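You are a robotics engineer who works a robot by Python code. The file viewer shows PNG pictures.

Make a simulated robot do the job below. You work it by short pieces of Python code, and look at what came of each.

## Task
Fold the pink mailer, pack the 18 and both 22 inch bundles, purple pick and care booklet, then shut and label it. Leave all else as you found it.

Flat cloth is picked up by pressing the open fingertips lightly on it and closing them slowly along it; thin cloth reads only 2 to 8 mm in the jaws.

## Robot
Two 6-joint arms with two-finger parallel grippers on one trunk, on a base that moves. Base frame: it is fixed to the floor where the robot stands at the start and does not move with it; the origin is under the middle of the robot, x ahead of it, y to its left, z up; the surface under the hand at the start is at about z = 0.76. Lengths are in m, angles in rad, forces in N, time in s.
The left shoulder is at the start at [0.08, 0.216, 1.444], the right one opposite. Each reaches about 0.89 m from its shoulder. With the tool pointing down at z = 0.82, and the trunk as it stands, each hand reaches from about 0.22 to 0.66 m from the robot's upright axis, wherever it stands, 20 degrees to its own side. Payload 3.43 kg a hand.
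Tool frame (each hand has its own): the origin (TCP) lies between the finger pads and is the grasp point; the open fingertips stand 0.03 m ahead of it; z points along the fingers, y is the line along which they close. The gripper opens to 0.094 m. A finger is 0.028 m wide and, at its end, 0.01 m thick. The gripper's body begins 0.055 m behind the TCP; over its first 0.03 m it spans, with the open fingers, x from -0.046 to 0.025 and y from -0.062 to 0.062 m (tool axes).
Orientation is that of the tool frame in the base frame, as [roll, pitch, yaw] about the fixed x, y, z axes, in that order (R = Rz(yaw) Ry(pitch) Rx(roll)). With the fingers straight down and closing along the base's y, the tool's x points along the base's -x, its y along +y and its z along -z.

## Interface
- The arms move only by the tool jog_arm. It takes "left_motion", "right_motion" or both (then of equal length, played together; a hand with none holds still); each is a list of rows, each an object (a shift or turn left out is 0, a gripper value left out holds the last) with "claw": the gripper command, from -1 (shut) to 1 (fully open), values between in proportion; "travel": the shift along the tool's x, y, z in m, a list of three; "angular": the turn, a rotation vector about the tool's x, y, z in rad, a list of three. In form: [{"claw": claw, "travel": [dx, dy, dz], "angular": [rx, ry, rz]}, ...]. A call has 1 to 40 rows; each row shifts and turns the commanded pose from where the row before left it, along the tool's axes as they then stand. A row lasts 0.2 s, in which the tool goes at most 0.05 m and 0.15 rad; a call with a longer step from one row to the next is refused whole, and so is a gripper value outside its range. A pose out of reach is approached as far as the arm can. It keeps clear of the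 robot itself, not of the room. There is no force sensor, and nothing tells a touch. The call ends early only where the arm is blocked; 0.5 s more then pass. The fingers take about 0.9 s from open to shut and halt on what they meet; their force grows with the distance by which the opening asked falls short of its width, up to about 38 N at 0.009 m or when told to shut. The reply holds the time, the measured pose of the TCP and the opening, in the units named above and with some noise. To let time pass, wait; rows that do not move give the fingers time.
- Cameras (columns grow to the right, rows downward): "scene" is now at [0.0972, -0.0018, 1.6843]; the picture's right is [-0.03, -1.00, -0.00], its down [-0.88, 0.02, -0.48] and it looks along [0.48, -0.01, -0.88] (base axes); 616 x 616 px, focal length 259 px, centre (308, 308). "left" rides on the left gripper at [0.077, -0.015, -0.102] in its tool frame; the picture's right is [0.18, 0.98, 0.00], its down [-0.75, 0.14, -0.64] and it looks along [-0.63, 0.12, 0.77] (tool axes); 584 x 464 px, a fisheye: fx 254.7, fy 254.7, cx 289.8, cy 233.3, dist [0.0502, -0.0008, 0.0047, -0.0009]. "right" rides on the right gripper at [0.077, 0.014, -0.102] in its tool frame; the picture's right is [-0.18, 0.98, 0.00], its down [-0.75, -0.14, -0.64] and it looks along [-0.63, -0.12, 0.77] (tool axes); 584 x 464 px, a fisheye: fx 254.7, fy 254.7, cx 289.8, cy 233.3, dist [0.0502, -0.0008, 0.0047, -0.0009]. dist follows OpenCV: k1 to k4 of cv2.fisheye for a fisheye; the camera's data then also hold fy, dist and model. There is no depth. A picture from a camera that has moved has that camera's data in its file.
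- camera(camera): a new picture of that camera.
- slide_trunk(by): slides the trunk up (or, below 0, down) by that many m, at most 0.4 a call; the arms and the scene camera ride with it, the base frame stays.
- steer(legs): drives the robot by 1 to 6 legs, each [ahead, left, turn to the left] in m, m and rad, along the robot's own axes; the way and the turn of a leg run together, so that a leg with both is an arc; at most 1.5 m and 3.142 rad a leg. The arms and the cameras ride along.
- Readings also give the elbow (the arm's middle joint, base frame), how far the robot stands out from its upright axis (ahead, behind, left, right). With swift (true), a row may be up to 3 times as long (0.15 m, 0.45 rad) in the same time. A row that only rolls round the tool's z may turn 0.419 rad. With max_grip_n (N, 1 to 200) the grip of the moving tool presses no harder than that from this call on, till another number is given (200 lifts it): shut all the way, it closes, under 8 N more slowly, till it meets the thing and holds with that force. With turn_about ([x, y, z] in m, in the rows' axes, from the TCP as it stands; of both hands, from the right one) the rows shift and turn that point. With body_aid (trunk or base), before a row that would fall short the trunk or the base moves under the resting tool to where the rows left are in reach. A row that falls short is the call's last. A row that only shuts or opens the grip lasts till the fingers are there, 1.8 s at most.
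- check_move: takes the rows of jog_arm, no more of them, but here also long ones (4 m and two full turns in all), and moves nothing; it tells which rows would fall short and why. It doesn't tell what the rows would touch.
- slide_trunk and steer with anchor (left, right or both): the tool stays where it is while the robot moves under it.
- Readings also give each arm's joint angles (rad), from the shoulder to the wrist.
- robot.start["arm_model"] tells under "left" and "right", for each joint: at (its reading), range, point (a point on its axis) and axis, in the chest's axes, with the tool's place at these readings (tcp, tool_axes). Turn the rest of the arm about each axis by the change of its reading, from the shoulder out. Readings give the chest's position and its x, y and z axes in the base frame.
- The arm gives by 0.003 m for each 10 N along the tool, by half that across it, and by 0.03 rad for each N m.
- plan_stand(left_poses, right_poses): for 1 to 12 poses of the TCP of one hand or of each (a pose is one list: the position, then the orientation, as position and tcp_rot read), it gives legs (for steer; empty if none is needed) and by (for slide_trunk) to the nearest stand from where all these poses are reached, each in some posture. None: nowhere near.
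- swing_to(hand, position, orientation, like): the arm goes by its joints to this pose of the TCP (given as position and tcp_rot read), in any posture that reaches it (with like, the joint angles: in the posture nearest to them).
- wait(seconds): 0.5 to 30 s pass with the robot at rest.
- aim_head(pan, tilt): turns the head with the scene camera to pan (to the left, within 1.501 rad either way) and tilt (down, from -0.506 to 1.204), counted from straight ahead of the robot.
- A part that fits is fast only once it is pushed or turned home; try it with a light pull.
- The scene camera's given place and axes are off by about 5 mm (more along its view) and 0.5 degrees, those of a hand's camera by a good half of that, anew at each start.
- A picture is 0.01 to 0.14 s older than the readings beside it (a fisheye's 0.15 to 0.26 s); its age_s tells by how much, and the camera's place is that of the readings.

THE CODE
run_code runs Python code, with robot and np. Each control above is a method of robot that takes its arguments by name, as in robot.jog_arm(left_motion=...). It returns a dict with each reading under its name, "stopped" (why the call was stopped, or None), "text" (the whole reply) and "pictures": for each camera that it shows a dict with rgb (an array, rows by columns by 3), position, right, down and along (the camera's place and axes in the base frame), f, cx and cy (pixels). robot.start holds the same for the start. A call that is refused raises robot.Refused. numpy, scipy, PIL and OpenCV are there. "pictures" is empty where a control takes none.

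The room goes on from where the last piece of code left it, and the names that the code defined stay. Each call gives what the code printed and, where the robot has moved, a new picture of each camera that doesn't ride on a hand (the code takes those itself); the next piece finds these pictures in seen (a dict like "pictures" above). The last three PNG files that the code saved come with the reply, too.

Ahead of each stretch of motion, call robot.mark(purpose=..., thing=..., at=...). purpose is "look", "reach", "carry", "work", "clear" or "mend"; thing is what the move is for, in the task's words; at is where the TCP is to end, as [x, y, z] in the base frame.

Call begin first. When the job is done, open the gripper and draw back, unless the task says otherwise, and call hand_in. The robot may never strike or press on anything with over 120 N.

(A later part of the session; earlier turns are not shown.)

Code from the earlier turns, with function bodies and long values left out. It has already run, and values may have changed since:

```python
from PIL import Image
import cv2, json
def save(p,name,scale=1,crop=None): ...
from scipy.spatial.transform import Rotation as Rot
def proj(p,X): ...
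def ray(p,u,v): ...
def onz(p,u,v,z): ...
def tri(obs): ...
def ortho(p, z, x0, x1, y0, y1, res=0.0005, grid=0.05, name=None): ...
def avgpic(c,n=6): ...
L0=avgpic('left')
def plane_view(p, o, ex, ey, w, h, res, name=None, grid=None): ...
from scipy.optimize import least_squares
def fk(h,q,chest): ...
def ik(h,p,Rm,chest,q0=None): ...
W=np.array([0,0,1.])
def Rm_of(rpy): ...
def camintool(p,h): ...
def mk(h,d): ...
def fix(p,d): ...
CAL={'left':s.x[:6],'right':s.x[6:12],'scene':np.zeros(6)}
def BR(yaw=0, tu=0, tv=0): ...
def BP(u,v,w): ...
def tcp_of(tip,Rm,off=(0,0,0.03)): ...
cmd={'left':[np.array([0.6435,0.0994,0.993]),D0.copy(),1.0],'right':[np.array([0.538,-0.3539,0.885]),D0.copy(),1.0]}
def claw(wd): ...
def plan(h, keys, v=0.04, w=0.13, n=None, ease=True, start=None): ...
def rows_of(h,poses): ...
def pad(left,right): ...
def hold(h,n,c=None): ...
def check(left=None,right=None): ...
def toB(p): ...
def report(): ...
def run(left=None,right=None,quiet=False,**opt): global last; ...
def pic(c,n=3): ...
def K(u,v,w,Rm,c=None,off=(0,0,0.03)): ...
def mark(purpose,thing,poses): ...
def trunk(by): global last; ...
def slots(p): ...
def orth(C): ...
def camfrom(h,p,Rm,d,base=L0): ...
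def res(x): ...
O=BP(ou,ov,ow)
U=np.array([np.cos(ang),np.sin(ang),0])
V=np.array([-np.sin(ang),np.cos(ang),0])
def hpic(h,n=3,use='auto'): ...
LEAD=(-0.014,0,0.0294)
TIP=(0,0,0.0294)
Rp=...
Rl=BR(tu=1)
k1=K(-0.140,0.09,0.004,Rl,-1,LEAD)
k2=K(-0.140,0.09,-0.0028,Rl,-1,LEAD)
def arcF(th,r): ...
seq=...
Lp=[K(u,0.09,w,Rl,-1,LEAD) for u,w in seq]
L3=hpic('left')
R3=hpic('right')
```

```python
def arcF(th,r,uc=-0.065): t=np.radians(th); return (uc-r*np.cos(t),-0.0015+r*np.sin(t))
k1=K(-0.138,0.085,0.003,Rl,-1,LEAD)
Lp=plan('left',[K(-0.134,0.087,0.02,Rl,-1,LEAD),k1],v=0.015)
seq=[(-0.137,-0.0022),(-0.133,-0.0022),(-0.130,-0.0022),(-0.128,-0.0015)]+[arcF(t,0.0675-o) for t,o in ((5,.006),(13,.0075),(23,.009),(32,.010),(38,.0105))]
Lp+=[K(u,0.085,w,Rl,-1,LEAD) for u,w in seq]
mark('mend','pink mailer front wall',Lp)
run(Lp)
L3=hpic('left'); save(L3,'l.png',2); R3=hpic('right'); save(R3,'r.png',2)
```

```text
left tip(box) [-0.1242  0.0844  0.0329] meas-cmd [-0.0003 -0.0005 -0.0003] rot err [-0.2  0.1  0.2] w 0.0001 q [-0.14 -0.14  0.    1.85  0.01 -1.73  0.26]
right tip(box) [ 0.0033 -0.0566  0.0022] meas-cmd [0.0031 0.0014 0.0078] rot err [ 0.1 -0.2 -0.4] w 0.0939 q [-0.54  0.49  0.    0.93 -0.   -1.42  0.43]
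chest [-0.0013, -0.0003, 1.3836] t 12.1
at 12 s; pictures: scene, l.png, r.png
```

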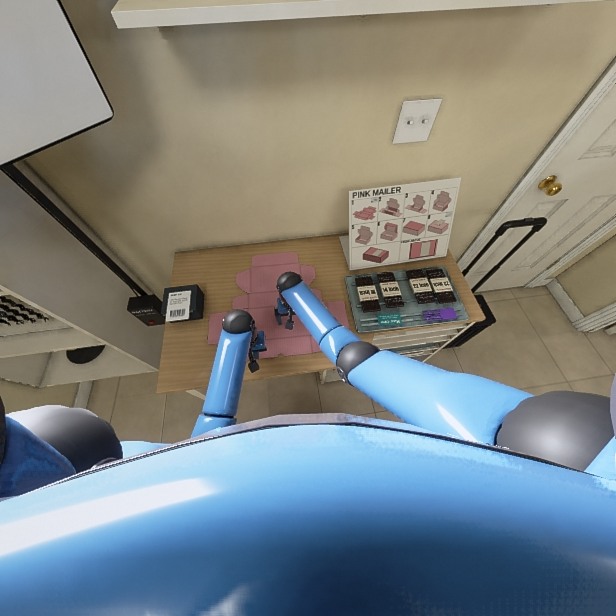

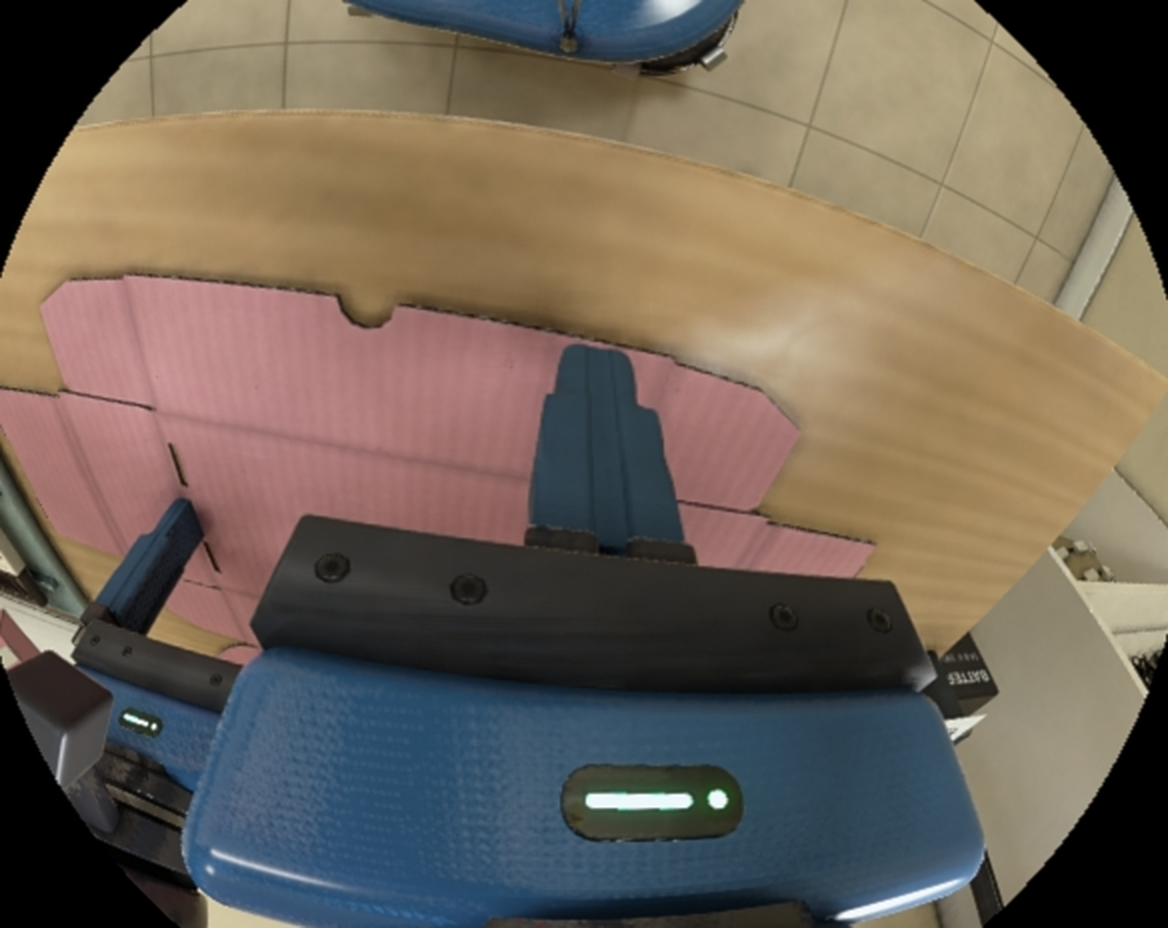

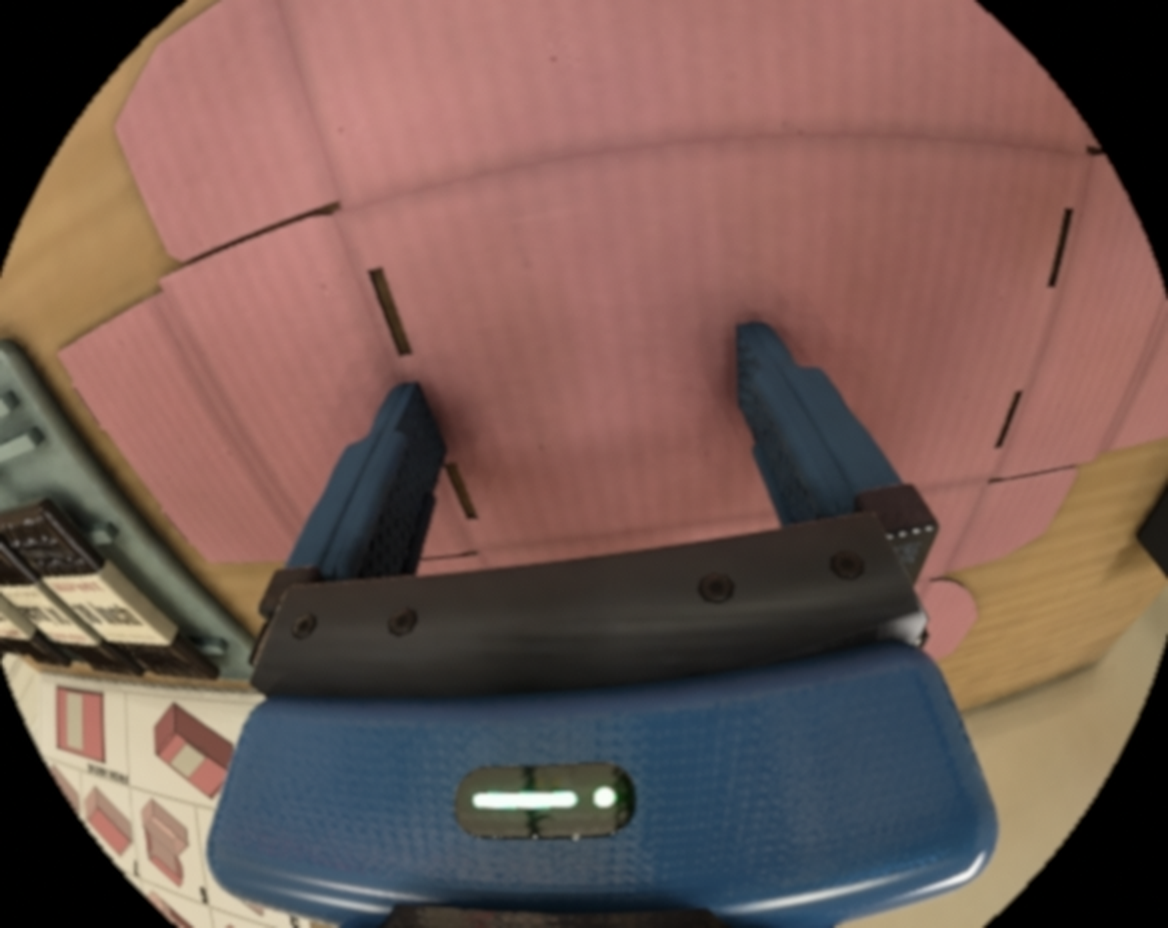

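```python
hu,hv=0.0675,0.112
def mir(P): return [(u,-v) for u,v in P]
def miru(P): return [(-u,v) for u,v in P]
earL=[(0.0690,0.110),(0.0705,0.172),(0.117,0.172),(0.130,0.147),(0.1335,0.110)]
wingL=[(0.137,0.103),(0.143,0.120),(0.160,0.141),(0.189,0.160),(0.236,0.160),(0.241,0.152),(0.254,0.103)]
outL=[(-.068,.112),(-.068,.181),(.068,.181),(.068,.112)]
strL=[(-.0645,.181),(-.0645,.1875),(.0645,.1875),(.0645,.181)]
inL=[(-.0645,.1875),(-.061,.2535),(-.045,.2535),(-.045,.256),(-.025,.256),(-.025,.2535),(.025,.2535),(.025,.256),(.045,.256),(.045,.2535),(.061,.2535),(.0645,.1875)]
# name: parent, hinge point, hinge axis, outline
PAN={'base':(None,None,None,[(-hu,-hv),(-hu,hv),(hu,hv),(hu,-hv)]),
'front':('base',(-hu,0),(0,1),[(-hu,-.110),(-.135,-.110),(-.135,-.011),(-.124,0),(-.135,.011),(-.135,.110),(-hu,.110)]),
'back':('base',(hu,0),(0,-1),[(hu,-.110),(.135,-.110),(.135,.110),(hu,.110)]),
'lid':('back',(.135,0),(0,-1),[(.135,-.103),(.265,-.103),(.265,.103),(.135,.103)]),
'tuck':('lid',(.265,0),(0,-1),[(.265,-.097),(.311,-.097),(.322,-.092),(.327,-.080),(.327,.080),(.322,.092),(.311,.097),(.265,.097)]),
'eFL':('front',(0,.110),(1,0),miru(earL)),'eFR':('front',(0,-.110),(-1,0),mir(miru(earL))),
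'eBL':('back',(0,.110),(1,0),earL),'eBR':('back',(0,-.110),(-1,0),mir(earL)),
'wL':('lid',(0,.103),(1,0),wingL),'wR':('lid',(0,-.103),(-1,0),mir(wingL)),
'oL':('base',(0,hv),(1,0),outL),'sL':('oL',(0,.181),(1,0),strL),'iL':('sL',(0,.1875),(1,0),inL),
'oR':('base',(0,-hv),(-1,0),mir(outL)),'sR':('oR',(0,-.181),(-1,0),mir(strL)),'iR':('sR',(0,-.1875),(-1,0),mir(inL))}
ST={k:0. for k in PAN}; ST.update(du=0.,dv=0.,yaw=0.,dw=0.)
def TF(name,s):
    par,hp,ax,_=PAN[name]
    if par is None:
        return np.stack([U,V,W],1)@Rot.from_euler('zyx',[s['yaw'],s.get('pitch',0),s.get('roll',0)],degrees=True).as_matrix(),BP(s['du'],s['dv'],s['dw'])
    Rp_,tp=TF(par,s); Rh=Rot.from_rotvec(np.r_[ax,0]*np.radians(s[name])).as_matrix(); p=np.r_[hp,0.]
    return Rp_@Rh,Rp_@(p-Rh@p)+tp
def PT(name,u,v,s=None,w=0.):
    Rm,t=TF(name,s or ST); return Rm@np.array([u,v,w])+t
def overlay(p,s=None,scale=2,crop=None,name=None,only=None,gamma=1):
    s=s or ST; im=Image.fromarray((255*(np.asarray(p['rgb'])/255)**gamma).astype(np.uint8)); x0,y0=0,0
    if crop: im=im.crop(crop); x0,y0=crop[:2]
    im=np.array(im.resize((int(im.width*scale),int(im.height*scale)),Image.LANCZOS)); ov=im.copy()
    polys=[(k,v[3]) for k,v in PAN.items() if only is None or k in only]+[('base',[(a*.021,b*.1045),(a*.049,b*.1045),(a*.049,b*.109),(a*.021,b*.109)]) for a in(1,-1) for b in (1,-1)]
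    for k,ol in polys:
        Pw=[PT(k,u,v,s) for u,v in ol]; Pw.append(Pw[0])
        X=np.concatenate([np.linspace(a,b,12) for a,b in zip(Pw[:-1],Pw[1:])]); uv=(proj(p,X)-[x0,y0])*scale-.5
        cv2.polylines(ov,[np.clip(uv*16,-1e6,1e6).astype(np.int32)],False,(0,255,0),1,cv2.LINE_AA,4)
    im=cv2.addWeighted(ov,0.6,im,0.4,0)
    if name: Image.fromarray(im).save(name)
    return im
def fit(ob,free,apply=True,prior=None):
    # ob: (picture, panel, u, v, px, py)
    def f(x):
        s=dict(ST); s.update(zip(free,x)); return np.concatenate([proj(p,PT(k,u,v,s))-[a,b] for p,k,u,v,a,b in ob])
    r=least_squares(f,[ST.get(k,0) for k in free],x_scale=[0.001 if k in('du','dv','dw') else 1 for k in free])
    print({k:round(float(x),4) for k,x in zip(free,r.x)},'res',np.round(r.fun,1))
    if apply: ST.update(zip(free,[float(x) for x in r.x]))
fit([(R3,'base',-.035,-.1067,195,155.5),(R3,'base',.035,-.1067,231,246),(R3,'base',-.035,.1067,530,124),(R3,'base',.035,.1067,504.5,209.5),(L3,'base',-.035,-.1067,89.3,232.3),
 (L3,'front',-.135,-.11,63,138.5),(L3,'front',-.135,-.011,169.3,148.5),(L3,'front',-.135,.011,199,153),(L3,'front',-.135,.11,336.5,178.5),(R3,'eFR',-.117,-.172,57.5,64)],['du','dv','yaw','front'])
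overlay(L3,name='l.png',scale=3,crop=(0,100,460,330)); overlay(R3,name='r.png')
```

```text
{'du': 0.0064, 'dv': 0.001, 'yaw': -2.0376, 'front': 0.7085} res [ 0.7  1.6  0.3  0.5  0.5  0.4 -0.1  0.7  0.7  0.8 -0.7 -1.2 -0.5 -0.5
 -0.9 -0.8  0.2 -0.  -0.3 -1.3]
at 12 s; pictures: l.png, r.png
```

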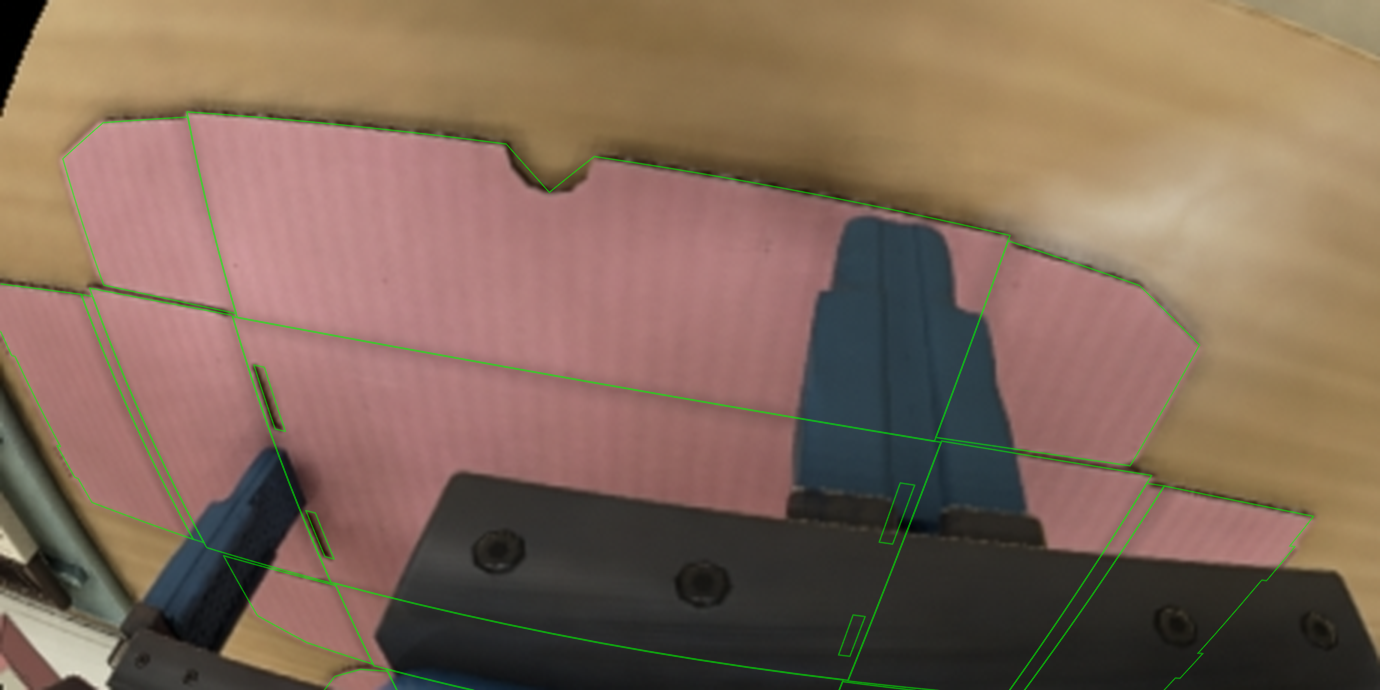

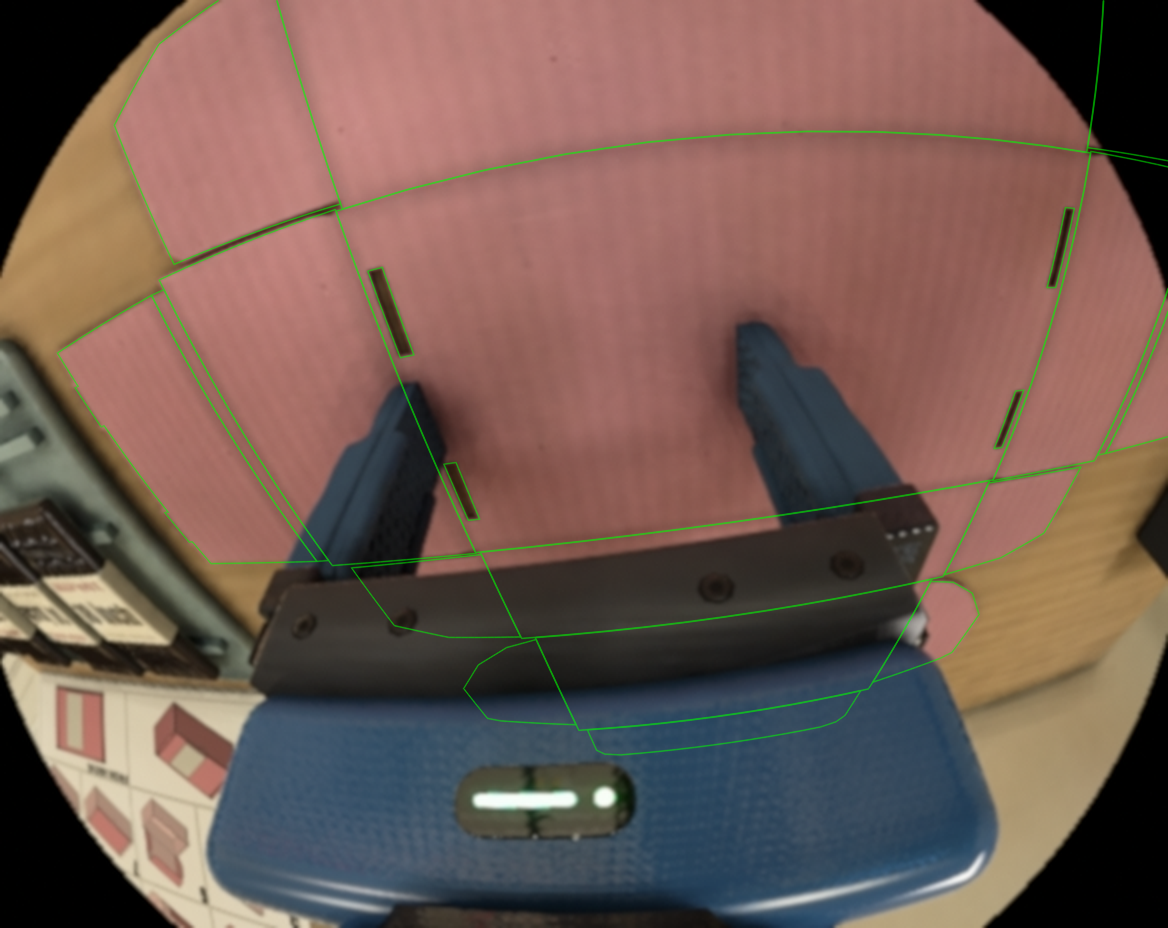

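```python
def TR(zdir,xdir):
    # tool orientation from its z and (roughly) x, both in the table frame (u,v,w)
    B=np.stack([U,V,W],1); z=B@np.array(zdir,float); z/=np.linalg.norm(z); x=B@np.array(xdir,float); x-=z*(x@z); x/=np.linalg.norm(x)
    return np.stack([x,np.cross(z,x),z],1)
def tst(nm,l=None,r=None,dz=0):
    ch=np.array([0,0,1.384+dz]); s=nm+': '
    for h,k in (('left',l),('right',r)):
        if k: q,e=ik(h,k[0],k[1],ch); s+='%s %s e=%.3f  '%(h,np.round(q,2),e)
    print(s)
    if dz==0:
        up=lambda h,k:[(cmd[h][0]+[0,0,0.0],cmd[h][1],1),(k[0],k[1],1)] if k else None
        print('     ',check(up('left',l),up('right',r))[:420].replace('\n',' | '))
pin1=K(-0.09,-0.058,0,BR()); pin2=K(-0.196,-0.09,0,BR())
tst('front',K(-0.21,0.085,-0.015,BR(tu=-25)),pin1)
tst('front diag',K(-0.21,0.085,-0.015,BR(tu=-25,tv=15)),pin1)
tst('front end',K(-0.12,0.09,0.04,BR(tu=-25,tv=15)),pin1)
c,s_=np.cos(np.radians(35)),np.sin(np.radians(35))
RL=TR((0,-c,-s_),(0,0,1))
tst('lid',K(0.01,0.05,0.015,RL),K(-0.196,-0.09,0,BR(tu=-20)))
tst('lid end',K(-0.11,0.05,0.055,RL),K(-0.196,-0.09,0,BR(tu=-30)))
tst('side',K(-0.22,0.21,-0.02,BR(tv=30)),pin2)
tst('side2',K(-0.21,0.18,-0.02,BR(tv=20,tu=-20)),pin2)
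tst('side hi',K(-0.18,0.08,0.12,BR(tv=15)),pin2)
tst('sideR',K(-0.18,0.05,0,BR()),K(-0.22,-0.28,-0.02,BR(tv=-30)))
tst('sideR hi',K(-0.18,0.05,0,BR()),K(-0.18,-0.14,0.12,BR(tv=-15)))
```

```text
front: left [-0.53 -0.59  0.    1.95 -0.3  -1.02  0.76] e=0.000  right [-0.62  0.21  0.    1.35  0.   -1.56  0.5 ] e=0.000  
      every row is in reach
front diag: left [-0.05 -0.64  0.    1.94  0.25 -0.85 -0.01] e=0.000  right [-0.62  0.21  0.    1.35  0.   -1.56  0.5 ] e=0.000  
      every row is in reach
front end: left [ 0.05 -0.43  0.    2.02  0.26 -1.14 -0.05] e=0.000  right [-0.62  0.21  0.    1.35  0.   -1.56  0.5 ] e=0.000  
      every row is in reach
lid: left [ 0.3   0.3   0.    0.93  0.94 -1.52  1.2 ] e=0.000  right [-0.86 -0.27  0.    1.82 -0.24 -1.3   0.78] e=0.000  
      every row is in reach
lid end: left [ 0.37 -0.09  0.    1.56  0.93 -1.72  1.34] e=0.000  right [-0.97 -0.33  0.    1.81 -0.42 -1.16  0.96] e=0.000  
      every row is in reach
side: left [ 0.82 -0.25  0.    1.69  0.4  -1.77 -0.68] e=0.000  right [-0.69 -0.1   0.    1.71  0.   -1.61  0.57] e=0.000  
      left hand would fall short: row 2 (row 2: the arm would meet the robot's body; short by 0.043 m and 0.122 rad; the last pose is in reach with the trunk moved by 0.05 m; with body_aid the robot looks for a place from which the rows are in reach)
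side2: left [ 0.76 -0.5   0.    1.87  0.5  -1.34 -0.81] e=0.000  right [-0.69 -0.1   0.    1.71  0.   -1.61  0.57] e=0.000  
      left hand would fall short: row 2 (row 2: the arm would meet the robot's body; short by 0.048 m and 0.157 rad; no clear posture reaches the last pose from here; it does with the base 0.1 m ahead and 0.0 to the left; it does with the tool turned by [-0.349, 0.314, -0.244] rad about the base axes; with body_aid the robot looks for a place from which the rows are in reach)
side hi: left [ 0.02 -0.3   0.    2.25  0.28 -1.9   0.19] e=0.000  right [-0.69 -0.1   0.    1.71  0.   -1.61  0.57] e=0.000  
      every row is in reach
sideR: left [-0.33 -0.26  0.    1.86 -0.   -1.6   0.45] e=0.000  right [ 0.38 -0.19  0.    1.63  0.46 -1.7  -0.5 ] e=0.000  
      every row is in reach
sideR hi: left [-0.33 -0.26  0.    1.86 -0.   -1.6   0.45] e=0.000  right [-0.34 -0.14  0.    2.11  0.27 -1.9   0.31] e=0.000  
      every row is in reach
at 12 s; pictures: scene
```

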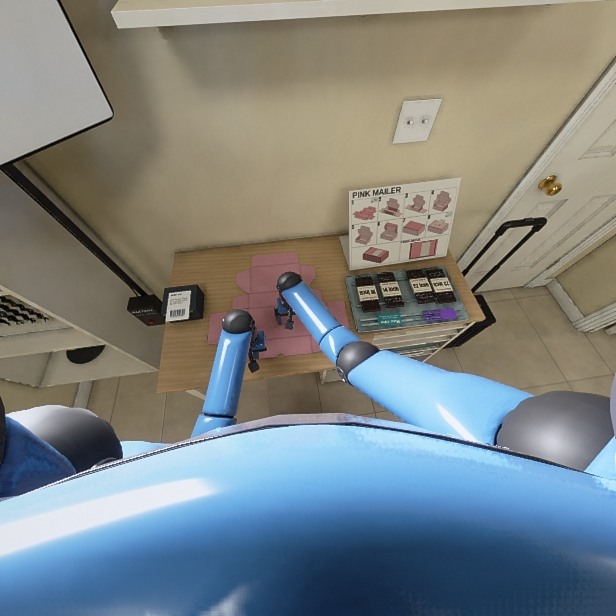

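```python
Rp=plan('right',[K(-0.002,-0.058,-0.002,BR(),1,TIP),K(-0.091,-0.058,-0.002,BR(yaw=2),1,TIP)],v=0.014)
Rl=BR(tu=-30,tv=5)
Lp=plan('left',[K(-0.19,0.085,0.03,BR(tu=-15,tv=3),-1,LEAD),K(-0.226,0.085,0.004,Rl,-1,LEAD),K(-0.228,0.085,-0.018,Rl,-1,LEAD)],v=0.02,w=0.08)
print(len(Lp),len(Rp),check(Lp,Rp))
mark('work','pink mailer',Rp)
run(Lp,Rp)
L3=hpic('left'); R3=hpic('right')
ST.update(du=-0.085,yaw=0,dv=0)
overlay(L3,name='l.png'); overlay(R3,name='r.png')
```

```text
11 9 every row is in reach
left tip(box) [-0.2412  0.0845 -0.0259] meas-cmd [-0.0014 -0.0004 -0.0004] rot err [-0.2 -0.1  0.1] w 0.0001 q [-0.68 -0.7   0.    1.92 -0.42 -0.82  1.01]
right tip(box) [-0.0866 -0.0561  0.0021] meas-cmd [0.0043 0.0019 0.0047] rot err [ 0.  -0.3 -0.1] w 0.094 q [-0.62  0.21  0.    1.35 -0.   -1.56  0.47]
chest [0.0003, 0.0003, 1.3824] t 15.3
at 15 s; pictures: scene, l.png, r.png
```

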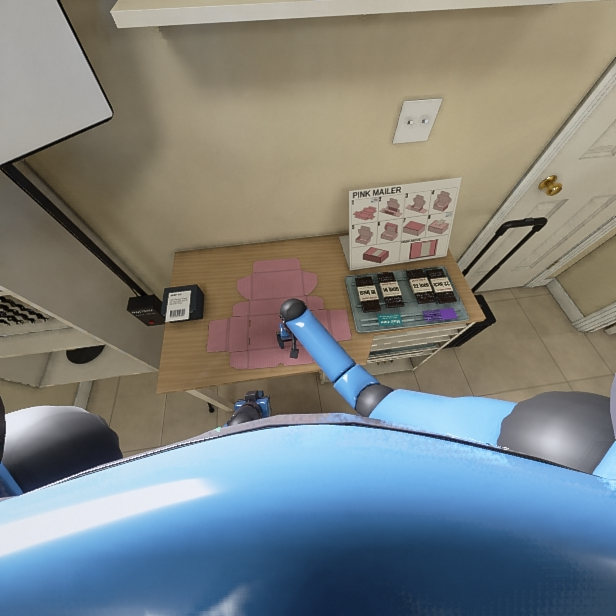

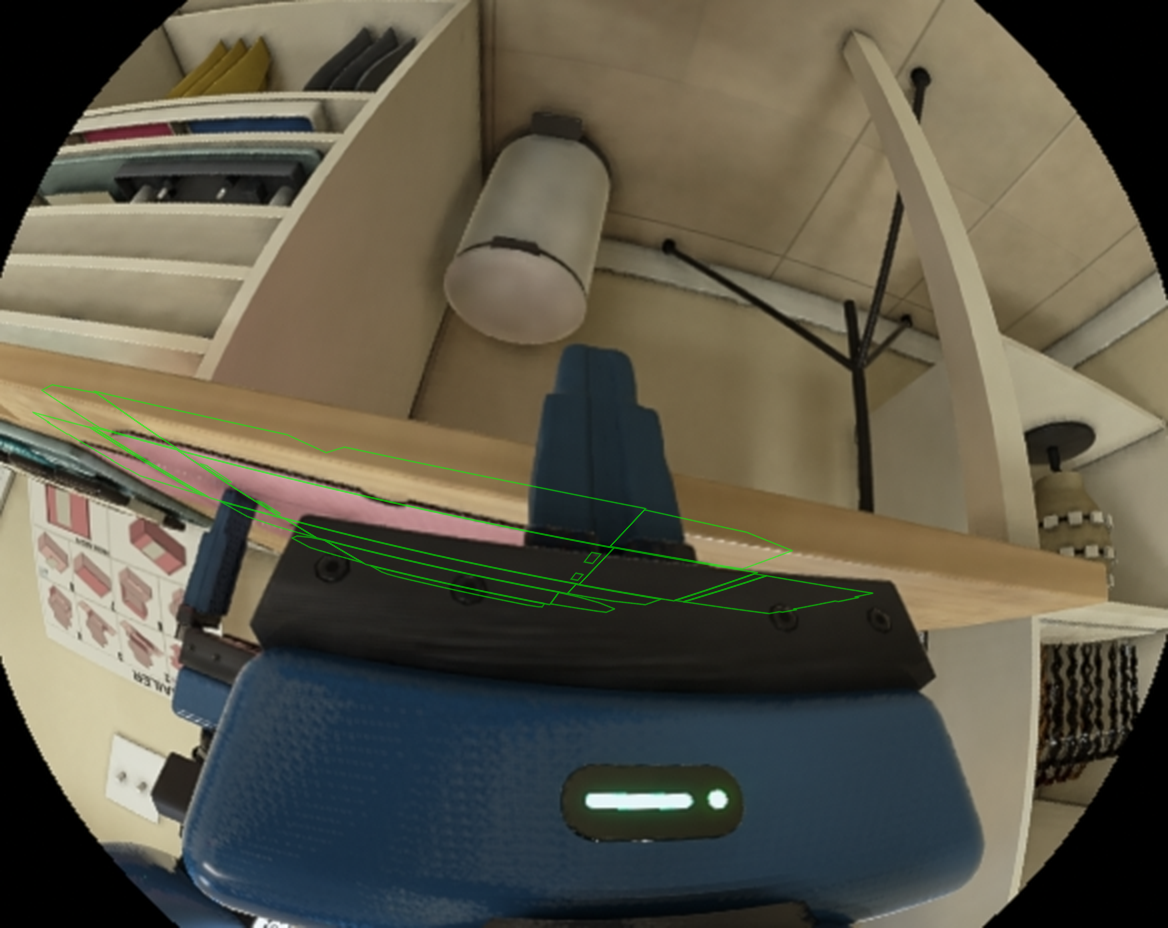

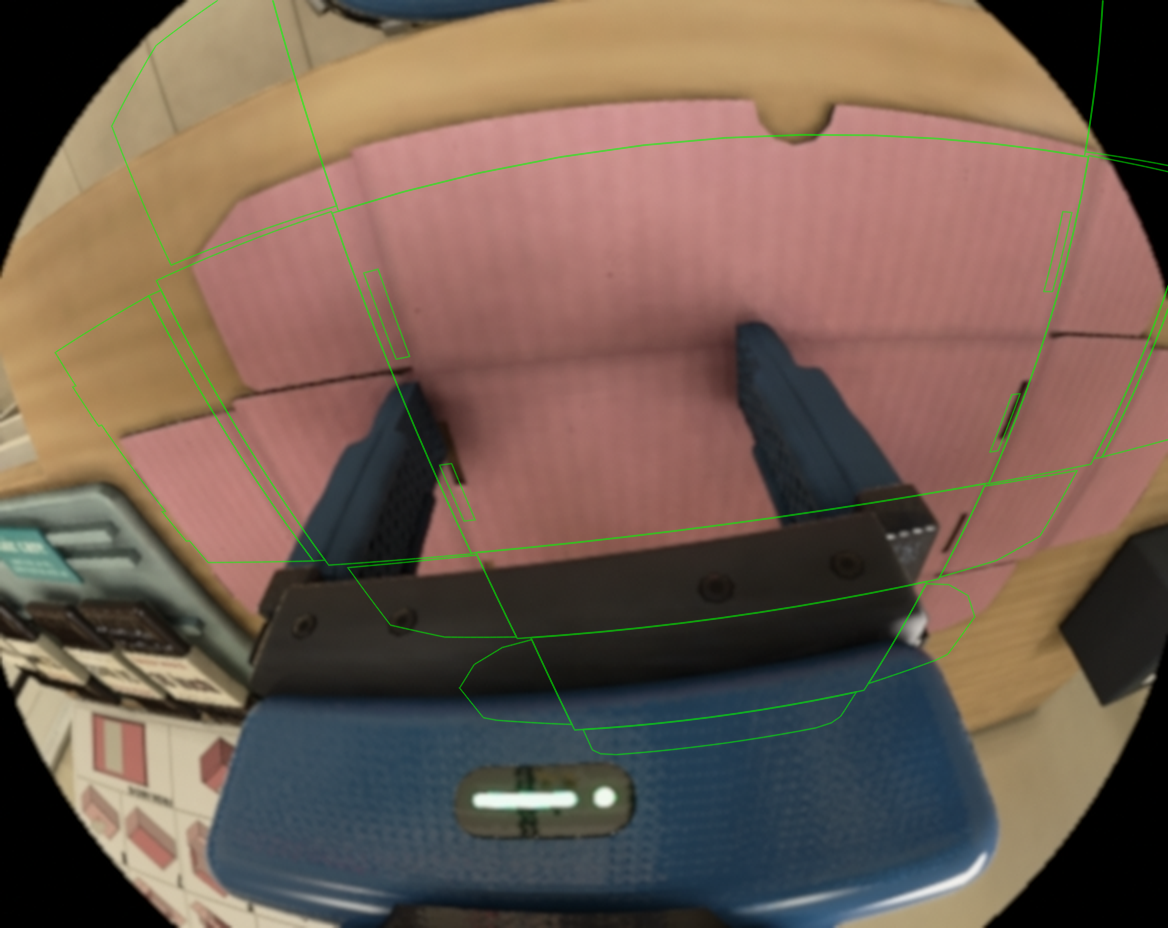

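```python
fit([(R3,'base',-.035,.1067,506.7,205),(R3,'base',.035,.1067,477,266.5),(R3,'base',-.021,-.1067,230.5,242),(R3,'front',-.135,-.11,176,75.5),(R3,'front',-.135,-.011,377,50),(R3,'front',-.135,.011,418,52),(R3,'iR',-.061,-.2535,60,218.5)],['du','dv','yaw'])
def B2T(u,v,w=0): return toB(PT('base',u,v,None,w))
print(B2T(.064,.2),B2T(.064,-.2),B2T(-.135,.085))
S3=pic('scene',6); overlay(S3,name='s.png',scale=5,crop=(150,230,400,410))
for nm,a,b in [('disp',(L0,497,101),(R3,531,315))]: print(nm,toB(onz(*a,0.76)),toB(onz(*b,0.76)))
```

```text
{'du': -0.0263, 'dv': 0.001, 'yaw': -3.1754} res [ 0.4  1.1  0.4  1.   0.2  1.3 -1.5 -1.   0.1 -0.4  1.  -0.2 -0.5  1.4]
[0.0486475  0.19713167 0.        ] [ 0.02649047 -0.20225419  0.        ] [-0.15641711  0.09333136  0.        ]
disp [ 0.05810237  0.28281677 -0.00110436] [ 0.17337477  0.28642524 -0.00110436]
at 15 s; pictures: s.png
```

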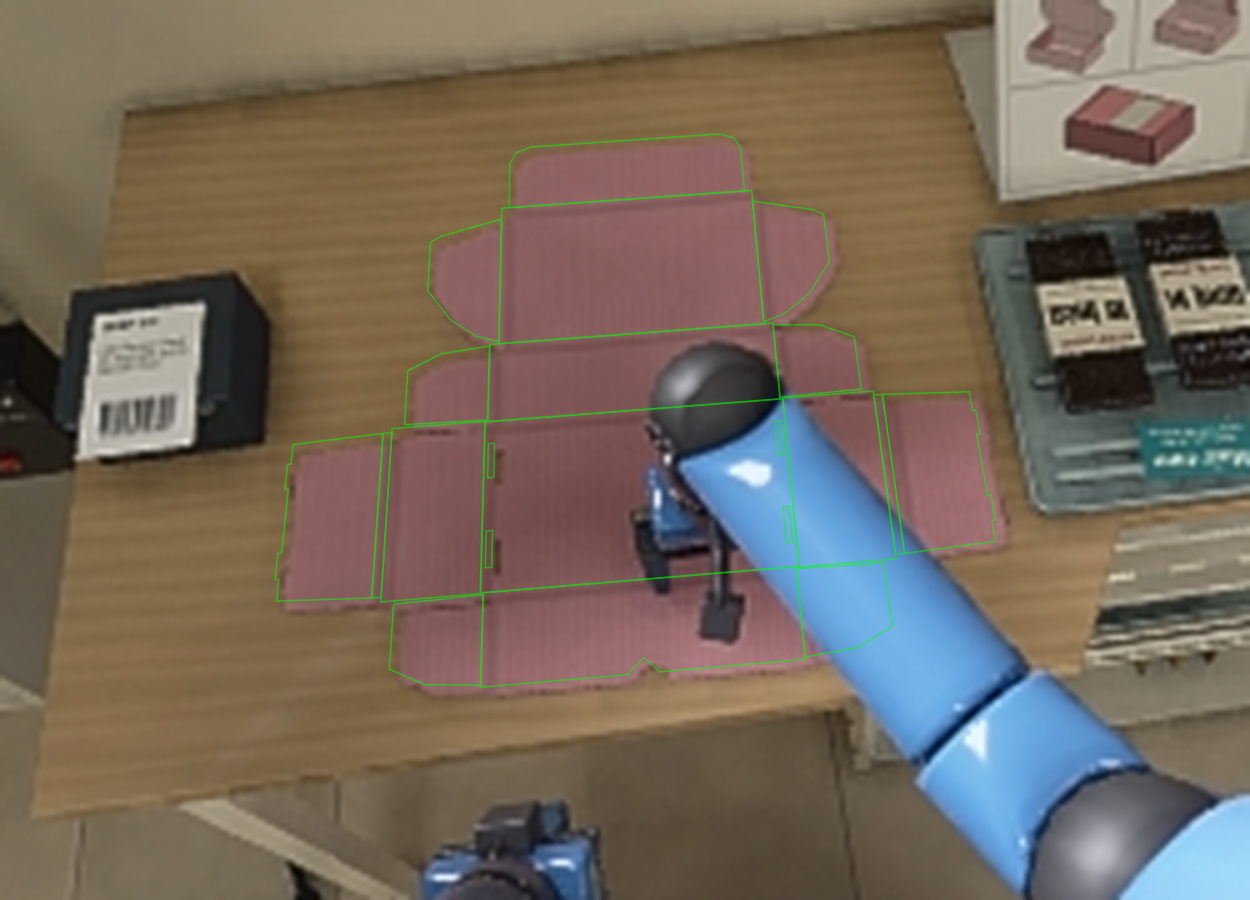

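```python
CAL['scene']=np.array([0,0,0,1.1/259,-1.3/259,0])
NEAR=(0.014,0,0.0294); Rn=BR(tu=-2)
Lp=plan('left',[K(-0.228,0.09,0.02,BR(tu=-25,tv=4),-1,LEAD),K(-0.08,0.17,0.045,BR(tu=-8),-1,NEAR),K(0.052,0.212,0.022,Rn,-1,NEAR),K(0.058,0.212,0.002,Rn,-1,NEAR)],v=0.035)
Rp=plan('right',[K(-0.08,-0.07,0.022,BR(),0.7,TIP),K(0.03,-0.205,0.025,Rn,-1,NEAR),K(0.036,-0.213,0.003,Rn,-1,NEAR)],n=len(Lp))
print(len(Lp),check(Lp,Rp))
mark('reach','pink mailer',Rp)
run(Lp,Rp)
L3=hpic('left'); R3=hpic('right'); overlay(L3,name='l.png'); overlay(R3,name='r.png')
```

```text
14 every row is in reach
left tip(box) [0.0712 0.2131 0.0007] meas-cmd [-0.0008  0.001  -0.0012] rot err [0.1 0.1 0.1] w 0.0001 q [ 0.22  0.38  0.    1.11  0.   -1.46 -0.1 ]
right tip(box) [ 0.051  -0.2131  0.0015] meas-cmd [ 0.001  -0.0001 -0.0014] rot err [-0.1 -0.  -0.2] w 0.0002 q [-0.22  0.48  0.    0.95 -0.   -1.39  0.11]
chest [0.0006, 0.0002, 1.3824] t 18.6
at 19 s; pictures: scene, l.png, r.png
```

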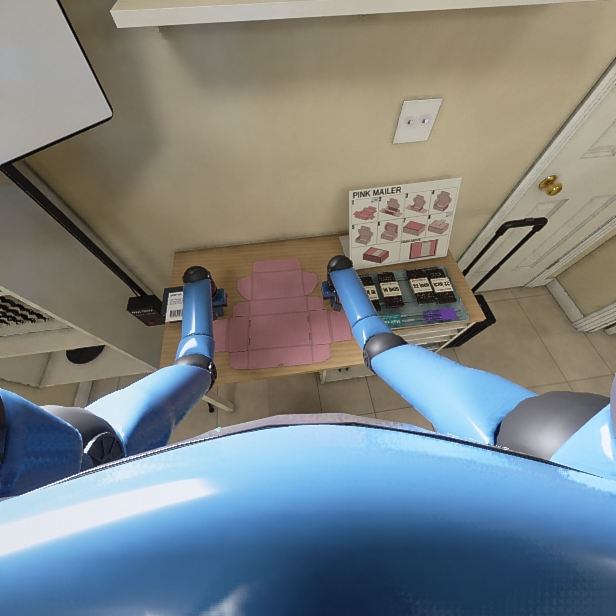

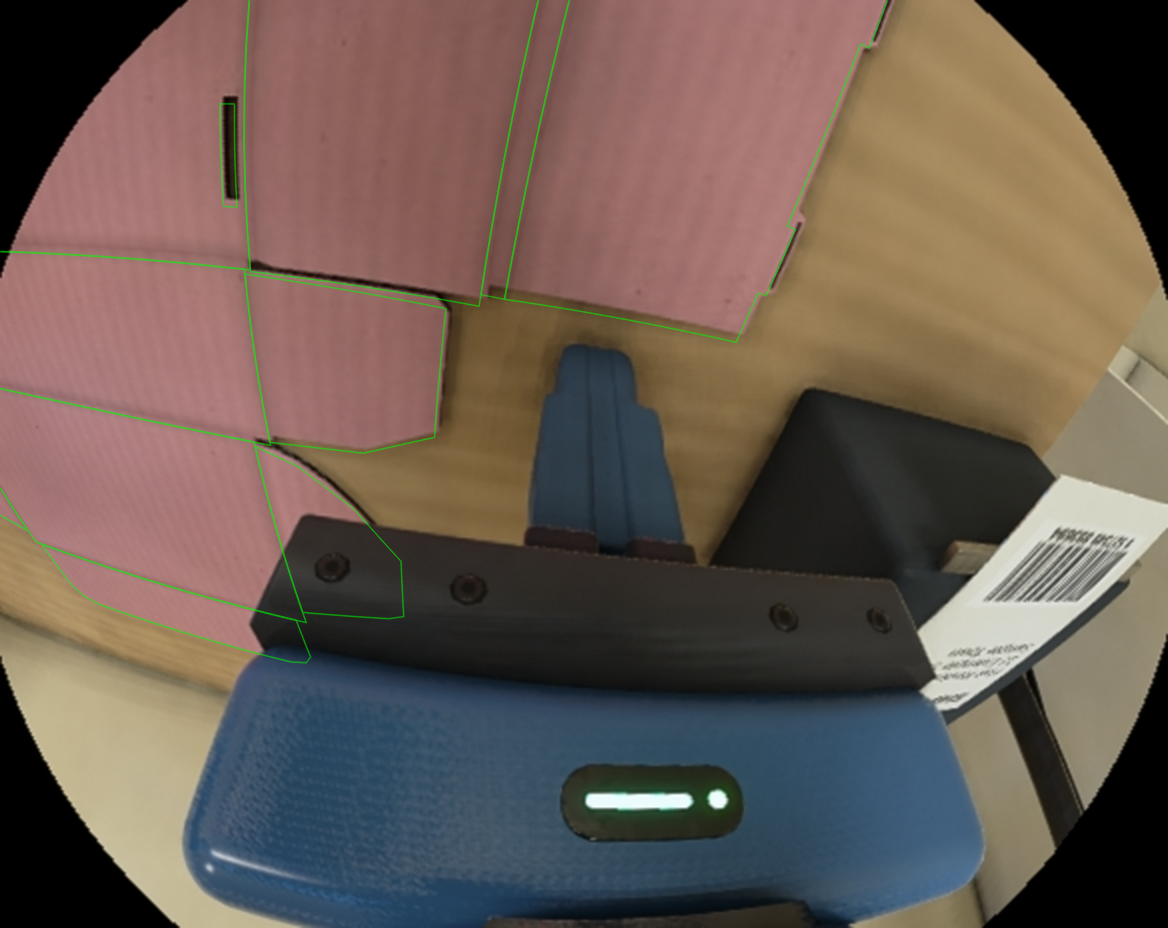

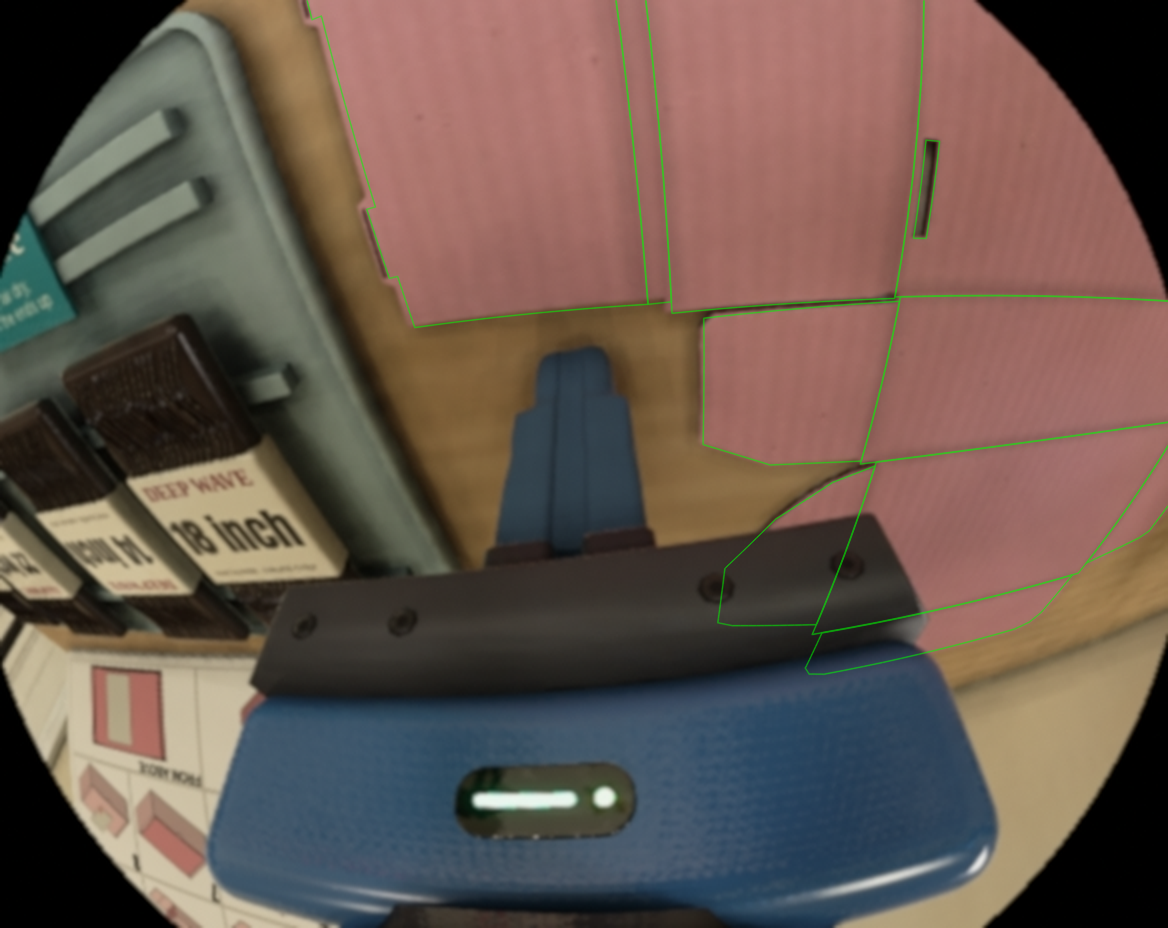

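```python
Lp=plan('left',[K(0.054,0.212,-0.0025,Rn,-1,NEAR)],n=1); Rp=plan('right',[K(0.033,-0.213,-0.0015,Rn,-1,NEAR)],n=1)
Lp+=plan('left',[K(-0.026,0.212,-0.0025,Rn,-1,NEAR)],n=8,start=Lp[-1]); Rp+=plan('right',[K(-0.027,-0.213,-0.0015,Rn,-1,NEAR)],n=8,start=Rp[-1])
mark('work','pink mailer',Rp)
run(Lp,Rp)
L3=hpic('left'); R3=hpic('right'); S3=pic('scene',4)
ST.update(du=-0.089,yaw=0,dv=0.001)
overlay(L3,name='l.png'); overlay(R3,name='r.png'); overlay(S3,name='s.png',scale=5,crop=(150,230,400,410))
```

```text
left tip(box) [-0.0094  0.2128  0.0007] meas-cmd [0.0023 0.0007 0.0033] rot err [ 0.2 -0.6  0.1] w 0.0001 q [ 0.24  0.12  0.    1.46  0.   -1.54 -0.12]
right tip(box) [-1.260e-02 -2.115e-01  1.000e-04] meas-cmd [0.0001 0.0015 0.0017] rot err [ 0.2 -0.6 -0.2] w 0.0002 q [-0.24  0.26  0.    1.27 -0.01 -1.49  0.12]
chest [0.0005, 0.0005, 1.3835] t 20.8
at 21 s; pictures: scene, l.png, r.png, s.png
```

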